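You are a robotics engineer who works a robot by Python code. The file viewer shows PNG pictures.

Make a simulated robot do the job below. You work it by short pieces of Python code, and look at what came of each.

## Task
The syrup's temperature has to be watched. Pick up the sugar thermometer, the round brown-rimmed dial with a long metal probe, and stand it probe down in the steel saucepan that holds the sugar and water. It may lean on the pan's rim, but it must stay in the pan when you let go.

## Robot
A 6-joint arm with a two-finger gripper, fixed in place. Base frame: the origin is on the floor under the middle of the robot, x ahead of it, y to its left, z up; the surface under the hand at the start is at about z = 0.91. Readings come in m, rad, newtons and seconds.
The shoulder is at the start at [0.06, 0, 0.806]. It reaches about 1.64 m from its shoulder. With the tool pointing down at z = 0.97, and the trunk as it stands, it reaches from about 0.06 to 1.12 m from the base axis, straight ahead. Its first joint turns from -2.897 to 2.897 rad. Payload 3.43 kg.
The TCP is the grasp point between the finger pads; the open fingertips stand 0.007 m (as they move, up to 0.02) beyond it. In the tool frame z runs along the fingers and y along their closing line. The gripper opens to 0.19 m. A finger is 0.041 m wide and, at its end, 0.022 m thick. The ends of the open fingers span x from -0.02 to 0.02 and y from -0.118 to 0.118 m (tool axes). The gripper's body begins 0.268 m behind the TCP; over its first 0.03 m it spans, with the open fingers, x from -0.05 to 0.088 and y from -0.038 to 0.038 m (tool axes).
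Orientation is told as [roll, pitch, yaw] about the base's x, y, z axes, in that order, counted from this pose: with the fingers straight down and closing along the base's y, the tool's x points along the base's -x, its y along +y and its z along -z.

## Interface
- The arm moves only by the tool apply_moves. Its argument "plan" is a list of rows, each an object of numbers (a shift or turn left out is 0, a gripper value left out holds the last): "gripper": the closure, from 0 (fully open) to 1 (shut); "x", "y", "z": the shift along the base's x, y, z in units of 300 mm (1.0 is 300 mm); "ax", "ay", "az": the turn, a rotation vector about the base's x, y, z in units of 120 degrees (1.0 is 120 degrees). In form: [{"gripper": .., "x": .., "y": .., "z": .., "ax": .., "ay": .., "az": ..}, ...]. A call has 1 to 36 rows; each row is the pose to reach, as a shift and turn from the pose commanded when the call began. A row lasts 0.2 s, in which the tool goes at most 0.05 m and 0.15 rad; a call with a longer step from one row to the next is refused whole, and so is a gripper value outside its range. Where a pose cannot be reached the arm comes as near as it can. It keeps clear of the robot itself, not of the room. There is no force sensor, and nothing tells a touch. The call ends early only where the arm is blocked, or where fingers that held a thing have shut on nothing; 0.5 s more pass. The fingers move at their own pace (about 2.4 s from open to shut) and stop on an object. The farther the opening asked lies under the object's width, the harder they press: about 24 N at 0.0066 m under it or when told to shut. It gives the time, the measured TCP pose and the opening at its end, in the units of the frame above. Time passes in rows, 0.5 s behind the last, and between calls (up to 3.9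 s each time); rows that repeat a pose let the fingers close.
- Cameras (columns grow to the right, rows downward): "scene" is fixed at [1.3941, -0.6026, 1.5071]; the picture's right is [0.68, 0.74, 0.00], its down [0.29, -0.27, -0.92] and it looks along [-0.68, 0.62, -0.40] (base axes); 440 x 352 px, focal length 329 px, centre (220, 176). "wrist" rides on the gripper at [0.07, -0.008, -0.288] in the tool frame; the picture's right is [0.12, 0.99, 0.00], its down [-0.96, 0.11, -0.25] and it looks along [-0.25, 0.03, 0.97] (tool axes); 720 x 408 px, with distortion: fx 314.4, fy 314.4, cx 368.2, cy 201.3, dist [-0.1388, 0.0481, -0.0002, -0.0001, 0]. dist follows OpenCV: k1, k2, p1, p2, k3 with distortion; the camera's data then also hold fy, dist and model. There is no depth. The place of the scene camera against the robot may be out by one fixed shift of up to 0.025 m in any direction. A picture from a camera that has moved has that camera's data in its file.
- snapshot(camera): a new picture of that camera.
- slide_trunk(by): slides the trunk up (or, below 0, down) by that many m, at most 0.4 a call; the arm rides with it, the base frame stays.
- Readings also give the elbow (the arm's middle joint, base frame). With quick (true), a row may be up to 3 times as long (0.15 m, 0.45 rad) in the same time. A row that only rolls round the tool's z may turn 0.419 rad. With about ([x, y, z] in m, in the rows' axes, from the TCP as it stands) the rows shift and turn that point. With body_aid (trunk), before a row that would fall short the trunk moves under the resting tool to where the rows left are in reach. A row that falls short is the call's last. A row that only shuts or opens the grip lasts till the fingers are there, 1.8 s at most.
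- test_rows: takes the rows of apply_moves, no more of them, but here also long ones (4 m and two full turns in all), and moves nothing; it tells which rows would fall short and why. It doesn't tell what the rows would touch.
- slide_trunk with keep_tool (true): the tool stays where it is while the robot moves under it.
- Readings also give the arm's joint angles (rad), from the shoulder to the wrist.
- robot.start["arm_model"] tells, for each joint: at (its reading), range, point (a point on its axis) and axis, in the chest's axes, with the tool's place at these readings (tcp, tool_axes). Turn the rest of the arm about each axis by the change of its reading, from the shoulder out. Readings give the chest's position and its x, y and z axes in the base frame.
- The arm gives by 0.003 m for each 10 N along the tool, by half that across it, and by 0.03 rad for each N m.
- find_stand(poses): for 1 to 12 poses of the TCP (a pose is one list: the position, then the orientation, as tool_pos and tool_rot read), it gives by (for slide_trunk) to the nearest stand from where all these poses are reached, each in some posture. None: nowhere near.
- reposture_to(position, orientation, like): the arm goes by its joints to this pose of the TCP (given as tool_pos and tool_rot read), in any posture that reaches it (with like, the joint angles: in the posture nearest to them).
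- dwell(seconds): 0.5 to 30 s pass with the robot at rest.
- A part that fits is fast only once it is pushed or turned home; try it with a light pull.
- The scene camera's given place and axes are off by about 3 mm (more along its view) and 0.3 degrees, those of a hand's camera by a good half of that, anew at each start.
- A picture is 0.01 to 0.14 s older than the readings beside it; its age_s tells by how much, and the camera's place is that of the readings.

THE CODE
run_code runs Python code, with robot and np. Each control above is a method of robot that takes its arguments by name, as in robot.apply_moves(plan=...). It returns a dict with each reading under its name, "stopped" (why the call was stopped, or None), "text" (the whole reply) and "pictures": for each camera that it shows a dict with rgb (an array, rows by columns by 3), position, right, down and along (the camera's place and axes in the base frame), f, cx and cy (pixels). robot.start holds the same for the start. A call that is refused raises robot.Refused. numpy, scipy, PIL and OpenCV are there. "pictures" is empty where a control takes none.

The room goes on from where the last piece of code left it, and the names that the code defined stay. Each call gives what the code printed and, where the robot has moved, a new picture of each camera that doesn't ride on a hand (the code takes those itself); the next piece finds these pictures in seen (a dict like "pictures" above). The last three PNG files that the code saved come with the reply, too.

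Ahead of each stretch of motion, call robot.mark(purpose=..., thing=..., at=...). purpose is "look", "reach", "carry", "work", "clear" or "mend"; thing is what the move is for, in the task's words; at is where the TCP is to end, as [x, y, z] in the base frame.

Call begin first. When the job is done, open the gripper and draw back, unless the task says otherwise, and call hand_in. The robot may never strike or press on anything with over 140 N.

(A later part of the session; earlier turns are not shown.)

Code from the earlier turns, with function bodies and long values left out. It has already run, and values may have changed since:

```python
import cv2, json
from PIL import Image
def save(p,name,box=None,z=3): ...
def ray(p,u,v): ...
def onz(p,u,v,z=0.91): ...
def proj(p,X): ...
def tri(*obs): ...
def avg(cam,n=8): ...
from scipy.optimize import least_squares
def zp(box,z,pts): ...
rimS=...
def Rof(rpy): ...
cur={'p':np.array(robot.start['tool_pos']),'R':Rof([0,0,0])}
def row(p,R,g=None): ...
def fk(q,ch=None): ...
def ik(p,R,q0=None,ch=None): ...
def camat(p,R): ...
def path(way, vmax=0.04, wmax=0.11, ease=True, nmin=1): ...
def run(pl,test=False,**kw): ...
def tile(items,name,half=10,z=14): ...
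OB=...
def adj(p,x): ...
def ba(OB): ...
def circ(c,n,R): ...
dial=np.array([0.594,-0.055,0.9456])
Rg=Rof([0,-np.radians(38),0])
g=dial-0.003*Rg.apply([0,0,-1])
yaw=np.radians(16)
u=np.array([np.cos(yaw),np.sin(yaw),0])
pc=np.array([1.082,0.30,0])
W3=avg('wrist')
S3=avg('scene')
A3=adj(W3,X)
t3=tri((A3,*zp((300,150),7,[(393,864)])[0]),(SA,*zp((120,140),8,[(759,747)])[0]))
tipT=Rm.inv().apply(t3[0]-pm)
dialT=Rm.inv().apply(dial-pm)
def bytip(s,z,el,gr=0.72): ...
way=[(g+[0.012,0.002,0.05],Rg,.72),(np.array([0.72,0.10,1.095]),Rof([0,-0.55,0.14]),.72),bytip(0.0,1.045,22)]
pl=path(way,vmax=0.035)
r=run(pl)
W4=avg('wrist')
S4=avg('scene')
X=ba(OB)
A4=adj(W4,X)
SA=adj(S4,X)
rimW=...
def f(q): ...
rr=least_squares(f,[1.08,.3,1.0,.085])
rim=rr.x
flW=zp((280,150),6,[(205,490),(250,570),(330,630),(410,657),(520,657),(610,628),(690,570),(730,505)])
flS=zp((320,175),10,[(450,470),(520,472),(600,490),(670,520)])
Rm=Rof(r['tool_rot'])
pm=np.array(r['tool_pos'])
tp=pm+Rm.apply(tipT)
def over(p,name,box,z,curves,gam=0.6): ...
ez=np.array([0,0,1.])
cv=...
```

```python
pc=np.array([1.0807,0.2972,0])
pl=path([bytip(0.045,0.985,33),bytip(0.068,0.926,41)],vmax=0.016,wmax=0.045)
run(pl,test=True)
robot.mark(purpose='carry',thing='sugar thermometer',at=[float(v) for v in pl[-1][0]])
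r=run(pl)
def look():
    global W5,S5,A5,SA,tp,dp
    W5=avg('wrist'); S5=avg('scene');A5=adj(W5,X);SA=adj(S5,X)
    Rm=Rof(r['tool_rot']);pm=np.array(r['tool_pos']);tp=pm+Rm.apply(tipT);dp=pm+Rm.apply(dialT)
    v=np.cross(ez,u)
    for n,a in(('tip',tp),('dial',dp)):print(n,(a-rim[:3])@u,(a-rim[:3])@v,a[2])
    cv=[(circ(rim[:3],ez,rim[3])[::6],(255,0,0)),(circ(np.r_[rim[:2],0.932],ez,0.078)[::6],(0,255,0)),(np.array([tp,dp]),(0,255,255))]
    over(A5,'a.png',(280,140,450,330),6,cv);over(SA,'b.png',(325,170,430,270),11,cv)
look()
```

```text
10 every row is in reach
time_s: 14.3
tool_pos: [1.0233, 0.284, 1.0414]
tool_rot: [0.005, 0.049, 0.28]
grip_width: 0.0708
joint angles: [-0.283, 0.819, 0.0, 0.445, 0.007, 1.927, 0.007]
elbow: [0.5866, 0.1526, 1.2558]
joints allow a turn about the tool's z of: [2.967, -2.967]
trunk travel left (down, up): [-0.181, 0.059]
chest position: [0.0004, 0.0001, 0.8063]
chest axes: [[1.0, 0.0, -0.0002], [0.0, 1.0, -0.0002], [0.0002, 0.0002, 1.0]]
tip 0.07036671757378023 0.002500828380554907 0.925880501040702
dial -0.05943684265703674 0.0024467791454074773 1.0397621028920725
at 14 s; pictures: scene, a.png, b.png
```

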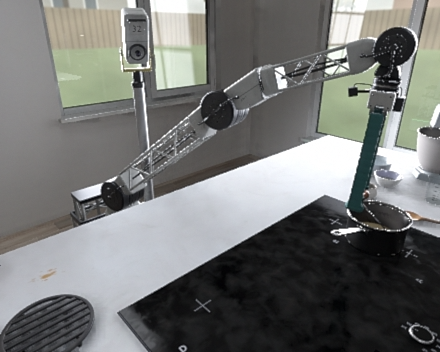

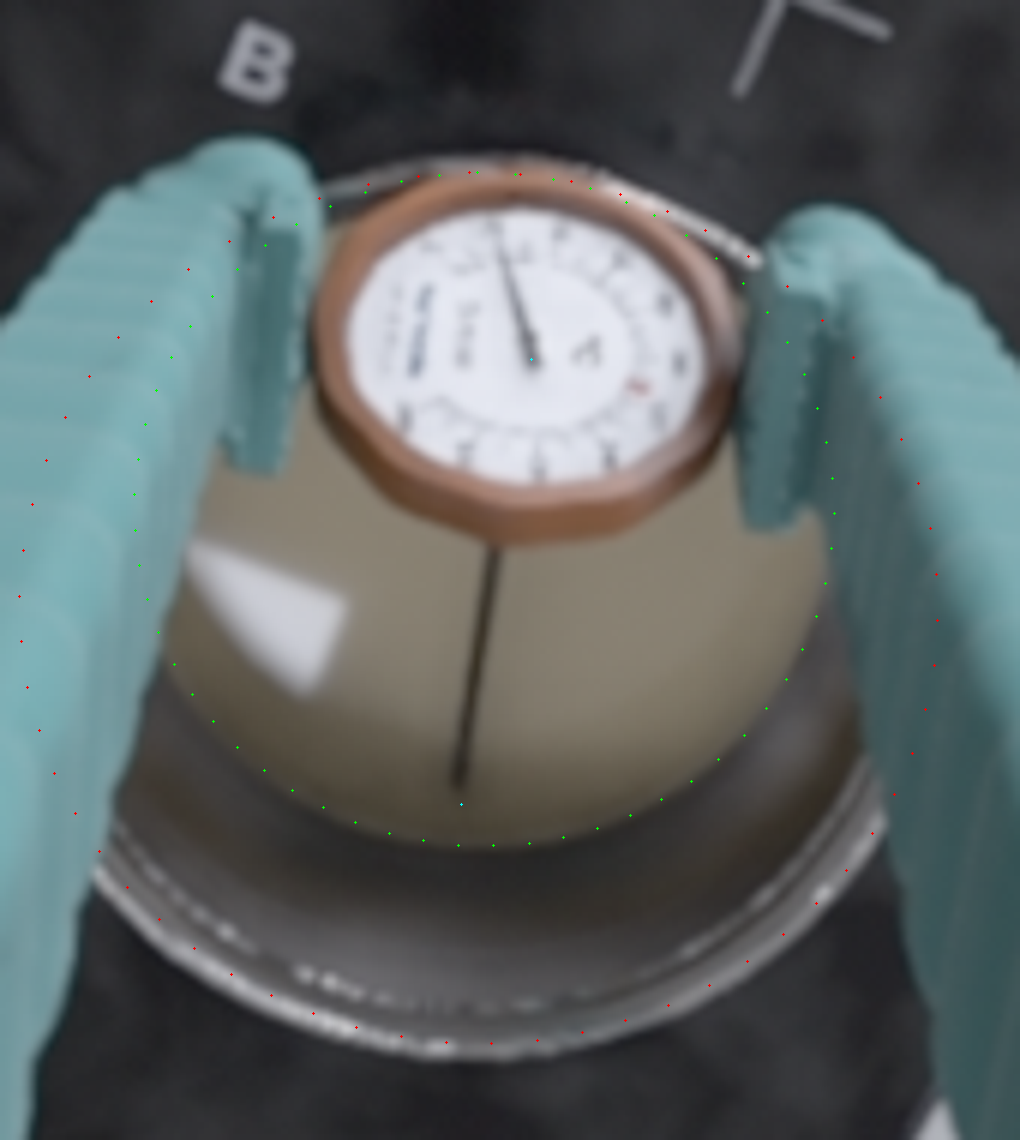

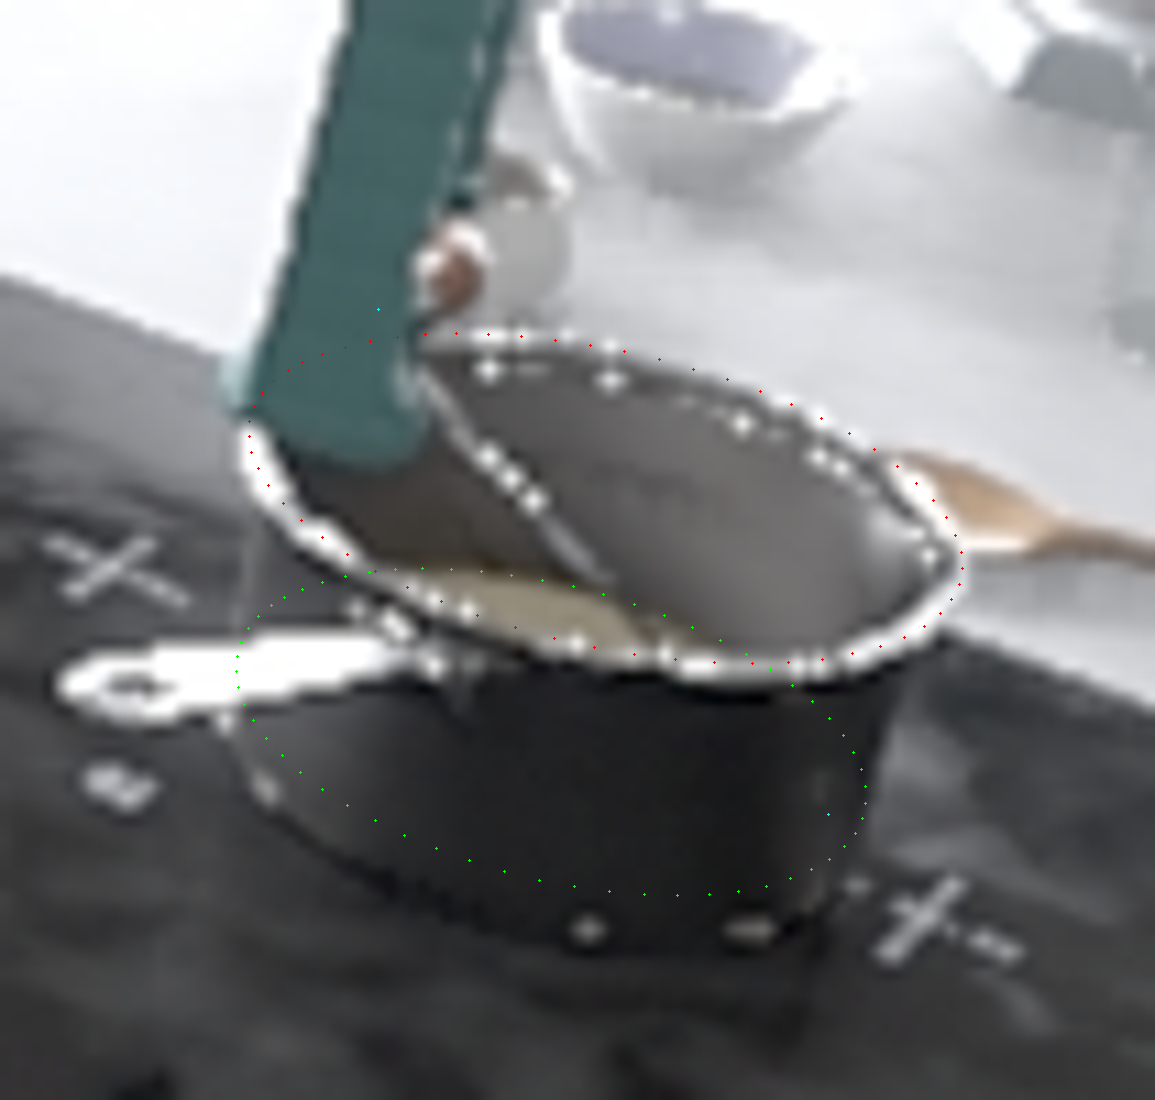

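```python
rim5=zp((280,140),6,[(100,878),(160,930),(240,985),(340,1028),(440,1050),(540,1050),(640,1027),(760,960),(830,895),(878,828),(335,193),(400,168),(600,180),(680,215),(750,258)])
def f(q):
    o=[]
    for p,pts in((A4,rimW),(SA,rimS),(A5,rim5)):
        for u_,v_ in pts:
            P=onz(p,u_,v_,q[2]); d=P-q[:3]; n=d/np.linalg.norm(d); rr=ray(p,u_,v_); t=np.cross([0,0,1],n); m=np.cross(t,rr); m/=np.linalg.norm(m)
            o.append((np.linalg.norm(d)-q[3])*abs(m@n)*(2 if p is A5 else 1))
    return o
rr=least_squares(f,rim);print(rr.x,np.std(rr.fun)); rim=rr.x
v=np.cross(ez,u)
for n,a in(('tip',tp),('dial',dp),('seen dial',onz(A5,*zp((280,140),6,[(528,355)])[0],1.04)),('seen tip',onz(A5,*zp((280,140),6,[(458,790)])[0],0.932))):print(n,(a-rim[:3])@u,(a-rim[:3])@v,a[2])
ga=[cv2.cvtColor(p['rgb'].astype(np.float32),cv2.COLOR_RGB2GRAY)[172:226,338:398] for p in (W4,W5)]
print(cv2.findTransformECC(ga[0],ga[1],np.eye(2,3,dtype=np.float32),cv2.MOTION_AFFINE))
```

```text
[1.0815 0.2974 1.0054 0.0861] 0.001176898156017929
tip 0.07011252784996692 0.003023500347247348 0.925880501040702
dial -0.059691032380850044 0.002969451112099922 1.0397621028920725
seen dial -0.06045887373294566 0.002216781053751948 1.04
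seen tip 0.06393345962580313 0.0015523825704883449 0.932
(0.9817494583062498, array([[ 1.004 , -0.0205,  0.3848],
       [ 0.0115,  0.9813,  0.0513]], dtype=float32))
at 14 s; pictures: none, as the robot has not moved
```

```python
pf=cur['p']+0.0035*u-0.002*v+[0,0,-0.006]; Rf=cur['R']
robot.mark(purpose='carry',thing='sugar thermometer',at=[float(a) for a in pf])
r=run([((cur['p']+pf)/2,Rf,0.72),(pf,Rf,0.72)])
robot.mark(purpose='clear',thing='sugar thermometer',at=[float(a) for a in pf])
r=run([(pf,Rf,0.63),(pf,Rf,0.60),(pf,Rf,0.56),(pf,Rf,0.50)])
look()
```

```text
time_s: 14.9
tool_pos: [1.0255, 0.2822, 1.0365]
tool_rot: [0.006, 0.044, 0.281]
grip_width: 0.0708
joint angles: [-0.281, 0.822, 0.0, 0.443, 0.007, 1.922, 0.005]
elbow: [0.5901, 0.1544, 1.2519]
joints allow a turn about the tool's z of: [2.967, -2.967]
trunk travel left (down, up): [-0.181, 0.059]
chest position: [0.0003, 0.0001, 0.8065]
chest axes: [[1.0, 0.0, -0.0001], [0.0, 1.0, -0.0001], [0.0001, 0.0001, 1.0]]
time_s: 16.9
tool_pos: [1.0261, 0.2813, 1.0353]
tool_rot: [0.002, 0.05, 0.279]
grip_width: 0.0952
joint angles: [-0.283, 0.824, 0.0, 0.447, 0.003, 1.922, 0.005]
elbow: [0.5917, 0.1539, 1.2506]
joints allow a turn about the tool's z of: [2.967, -2.967]
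trunk travel left (down, up): [-0.181, 0.059]
chest position: [0.0003, 0.0001, 0.8064]
chest axes: [[1.0, 0.0, -0.0001], [0.0, 1.0, -0.0002], [0.0001, 0.0002, 1.0]]
tip 0.07194402756162523 -0.0008004496416128545 0.9196520539602052
dial -0.05774552452463999 -0.00040256352849691186 1.033662791070594
at 17 s; pictures: scene, a.png, b.png
```

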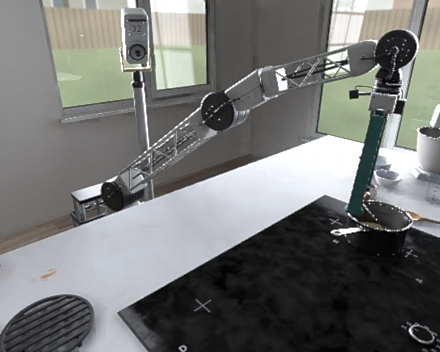

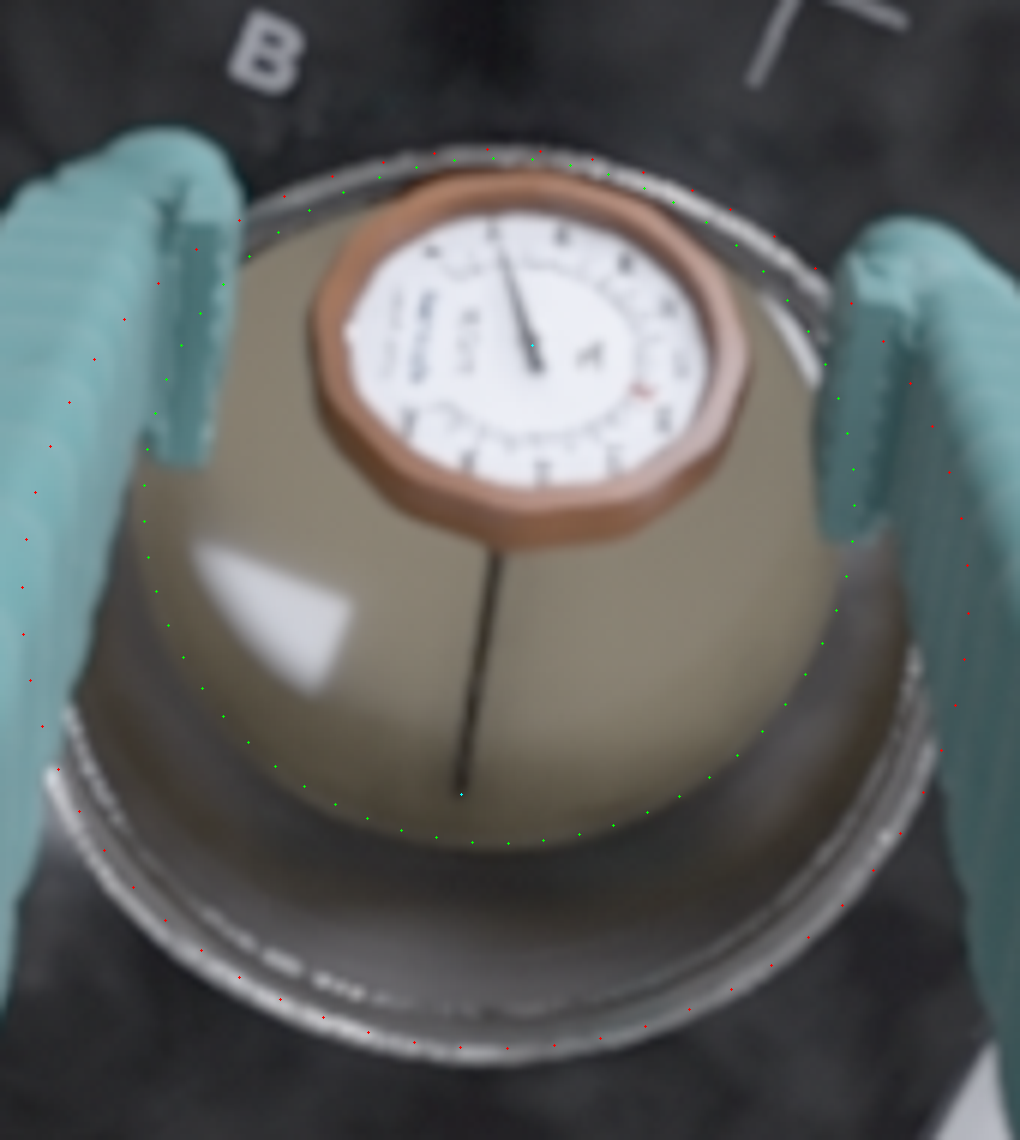

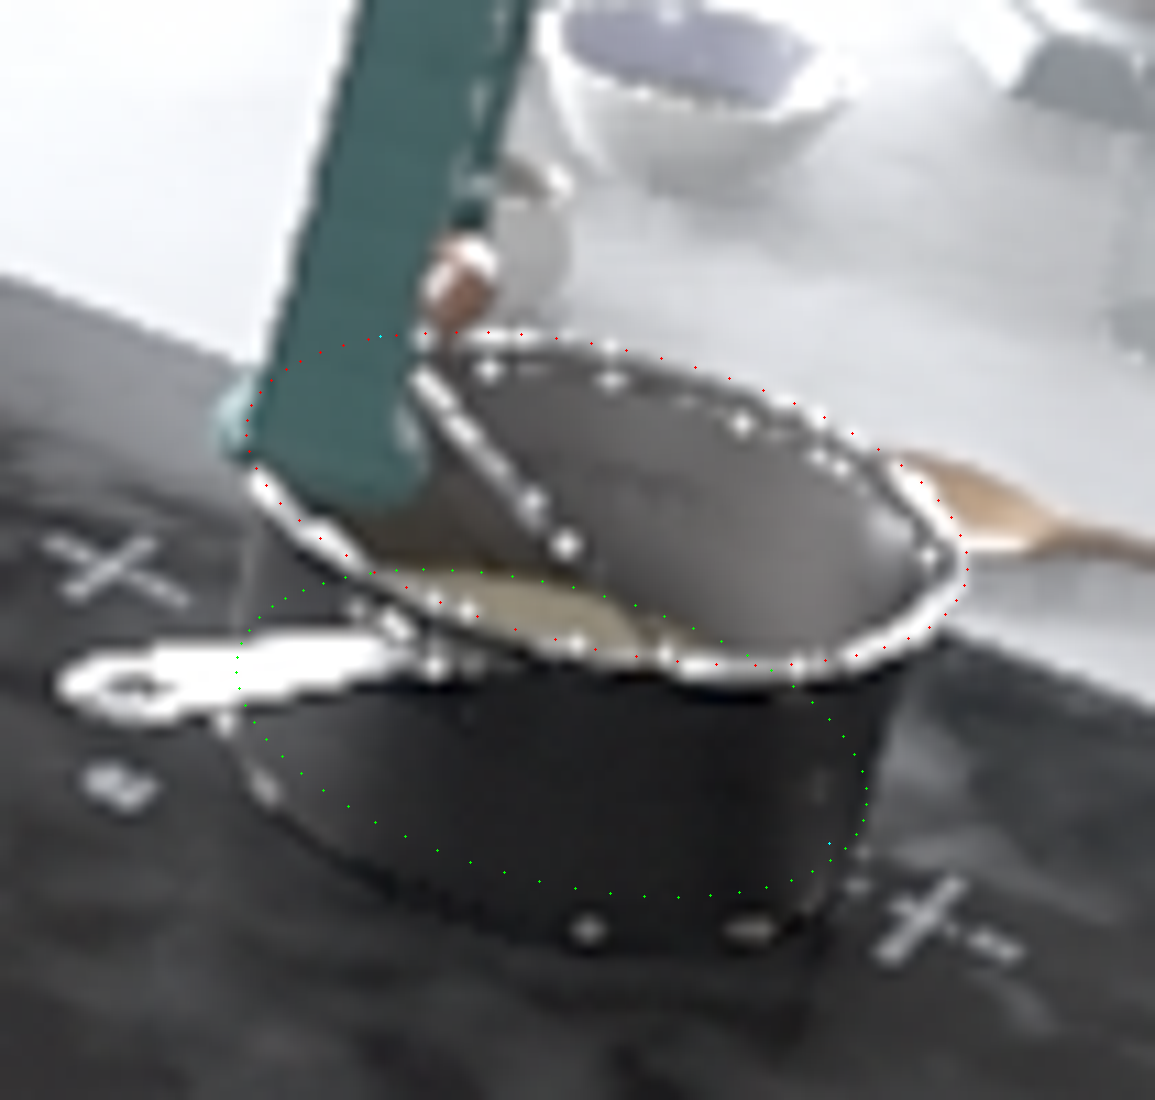

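```python
W6=W5;A6=A5
pl=path([(pf-0.02*u+[0,0,0.045],Rof([0,-0.03,yaw]),0.38),(pf-0.17*u+[0,0,0.17],Rof([0,-0.2,yaw]),0.0)],vmax=0.03)
t=robot.test_rows(plan=[row(*w_) for w_ in pl])['text'];print(t)
if t.startswith('every'):
    robot.mark(purpose='clear',thing='sugar thermometer',at=[float(a) for a in pl[-1][0]])
    r=run(pl)
    W7=avg('wrist');S7=avg('scene');save(W7,'a.png',z=2);save(S7,'b.png',(320,165,440,270),9);save(W7,'c.png',(300,170,430,310),7)
```

```text
every row is in reach
time_s: 19.7
tool_pos: [0.8637, 0.2334, 1.2053]
tool_rot: [0.001, -0.205, 0.278]
grip_width: 0.1899
joint angles: [-0.283, 0.305, 0.0, 1.072, 0.0, 1.56, 0.003]
elbow: [0.3079, 0.0716, 1.464]
joints allow a turn about the tool's z of: [2.967, -2.967]
trunk travel left (down, up): [-0.181, 0.059]
chest position: [0.0003, 0.0001, 0.8064]
chest axes: [[1.0, 0.0, -0.0002], [0.0, 1.0, -0.0002], [0.0002, 0.0002, 1.0]]
at 20 s; pictures: scene, a.png, b.png, c.png
```

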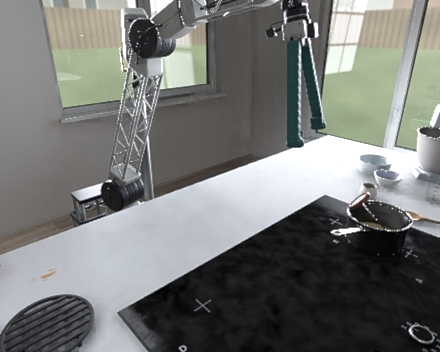

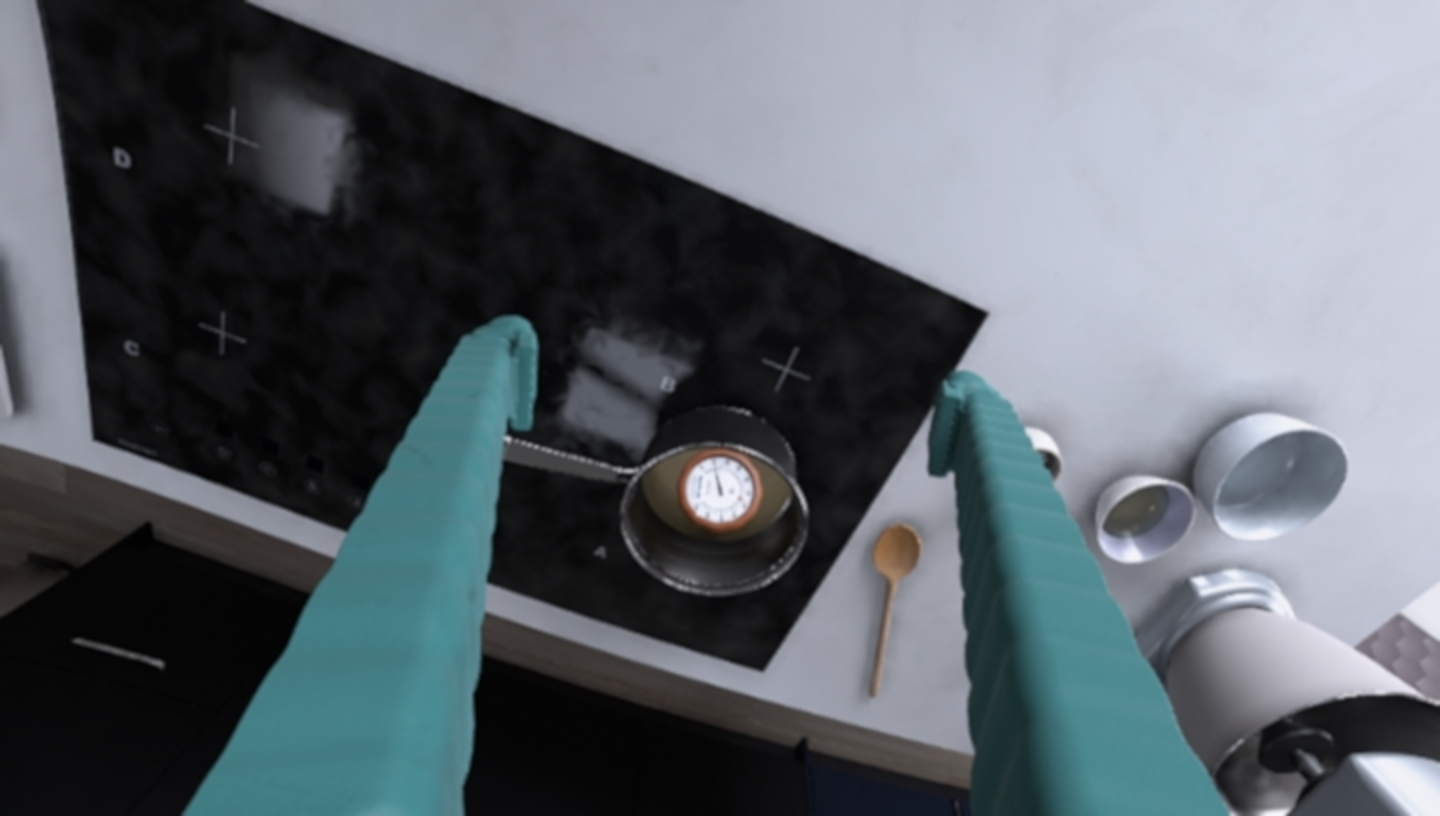

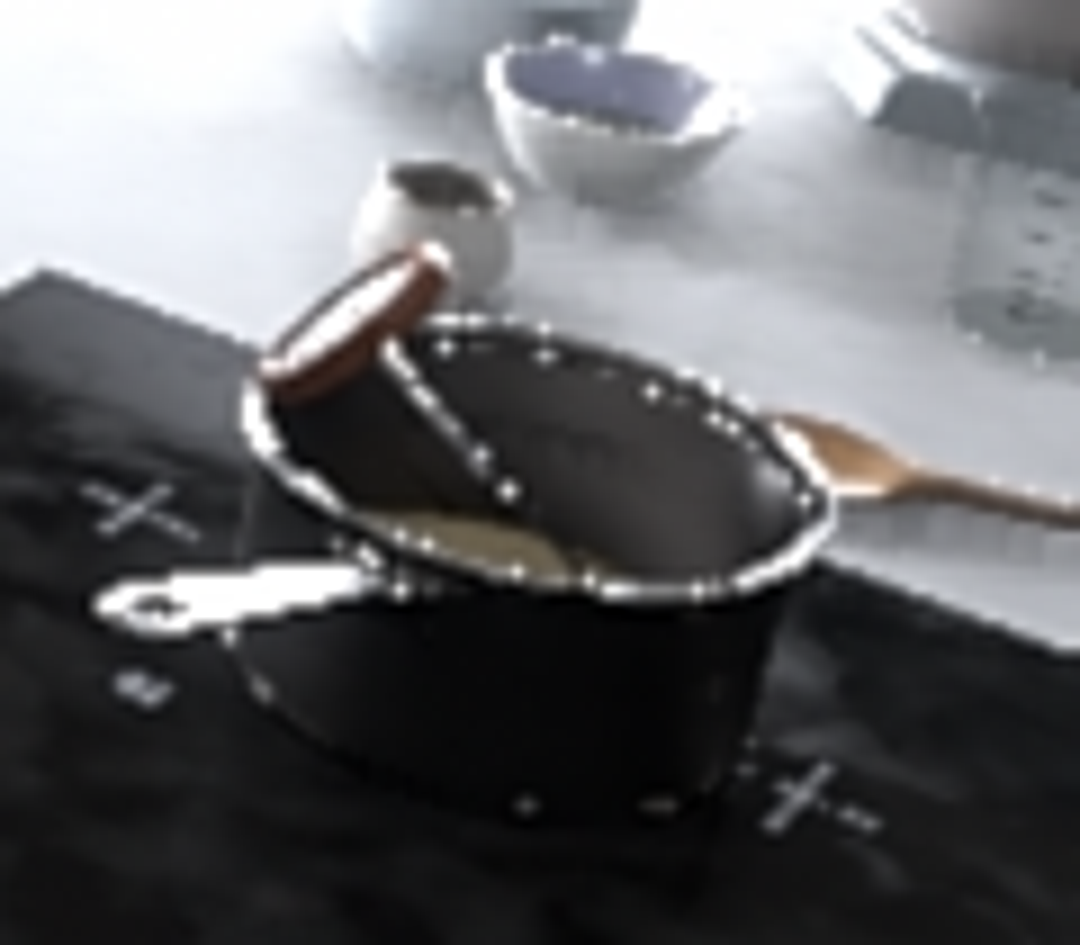

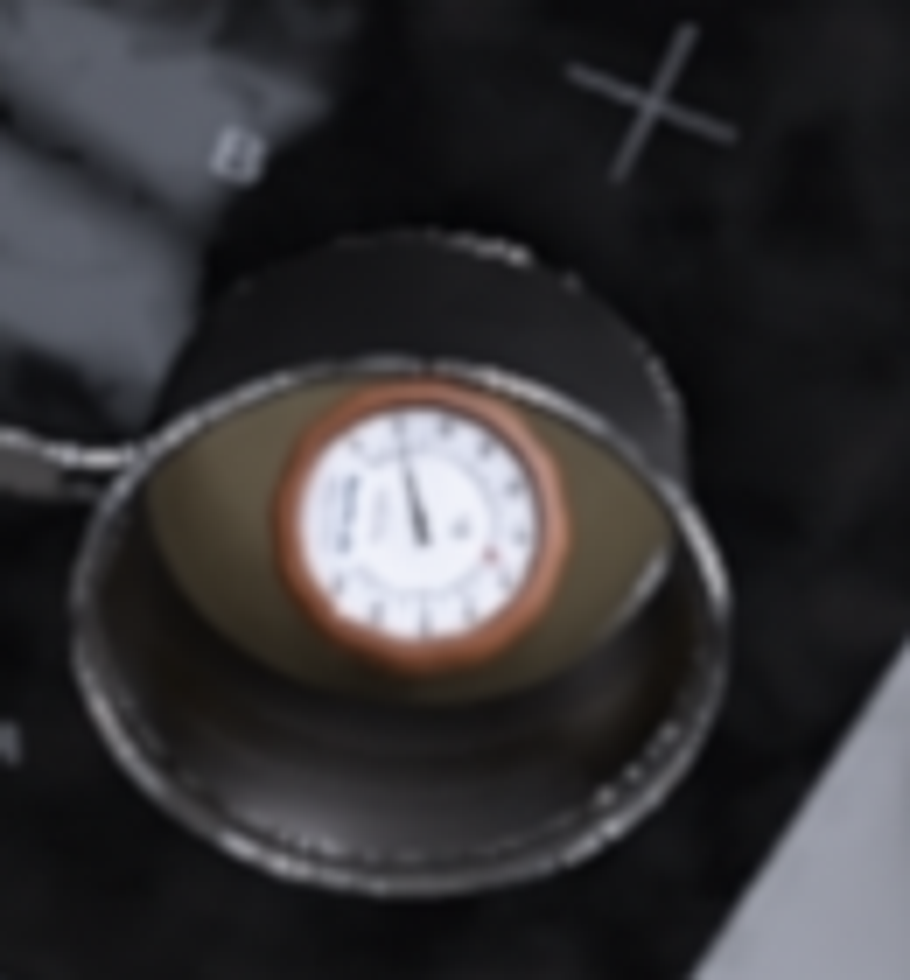

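```python
print(tri((A6,*zp((280,140),6,[(536,364)])[0]),(adj(W7,X),*zp((300,170),7,[(421,530)])[0]),(adj(S7,X),*zp((320,165),9,[(352,314)])[0])))
```

```text
(array([1.0263, 0.2818, 1.0359]), [np.float64(0.002066359461238896), np.float64(0.0002440780776415807), np.float64(0.0021001999126128205)])
at 20 s; pictures: none, as the robot has not moved
```

Request:
hand_in()

```text
Handed in.
```

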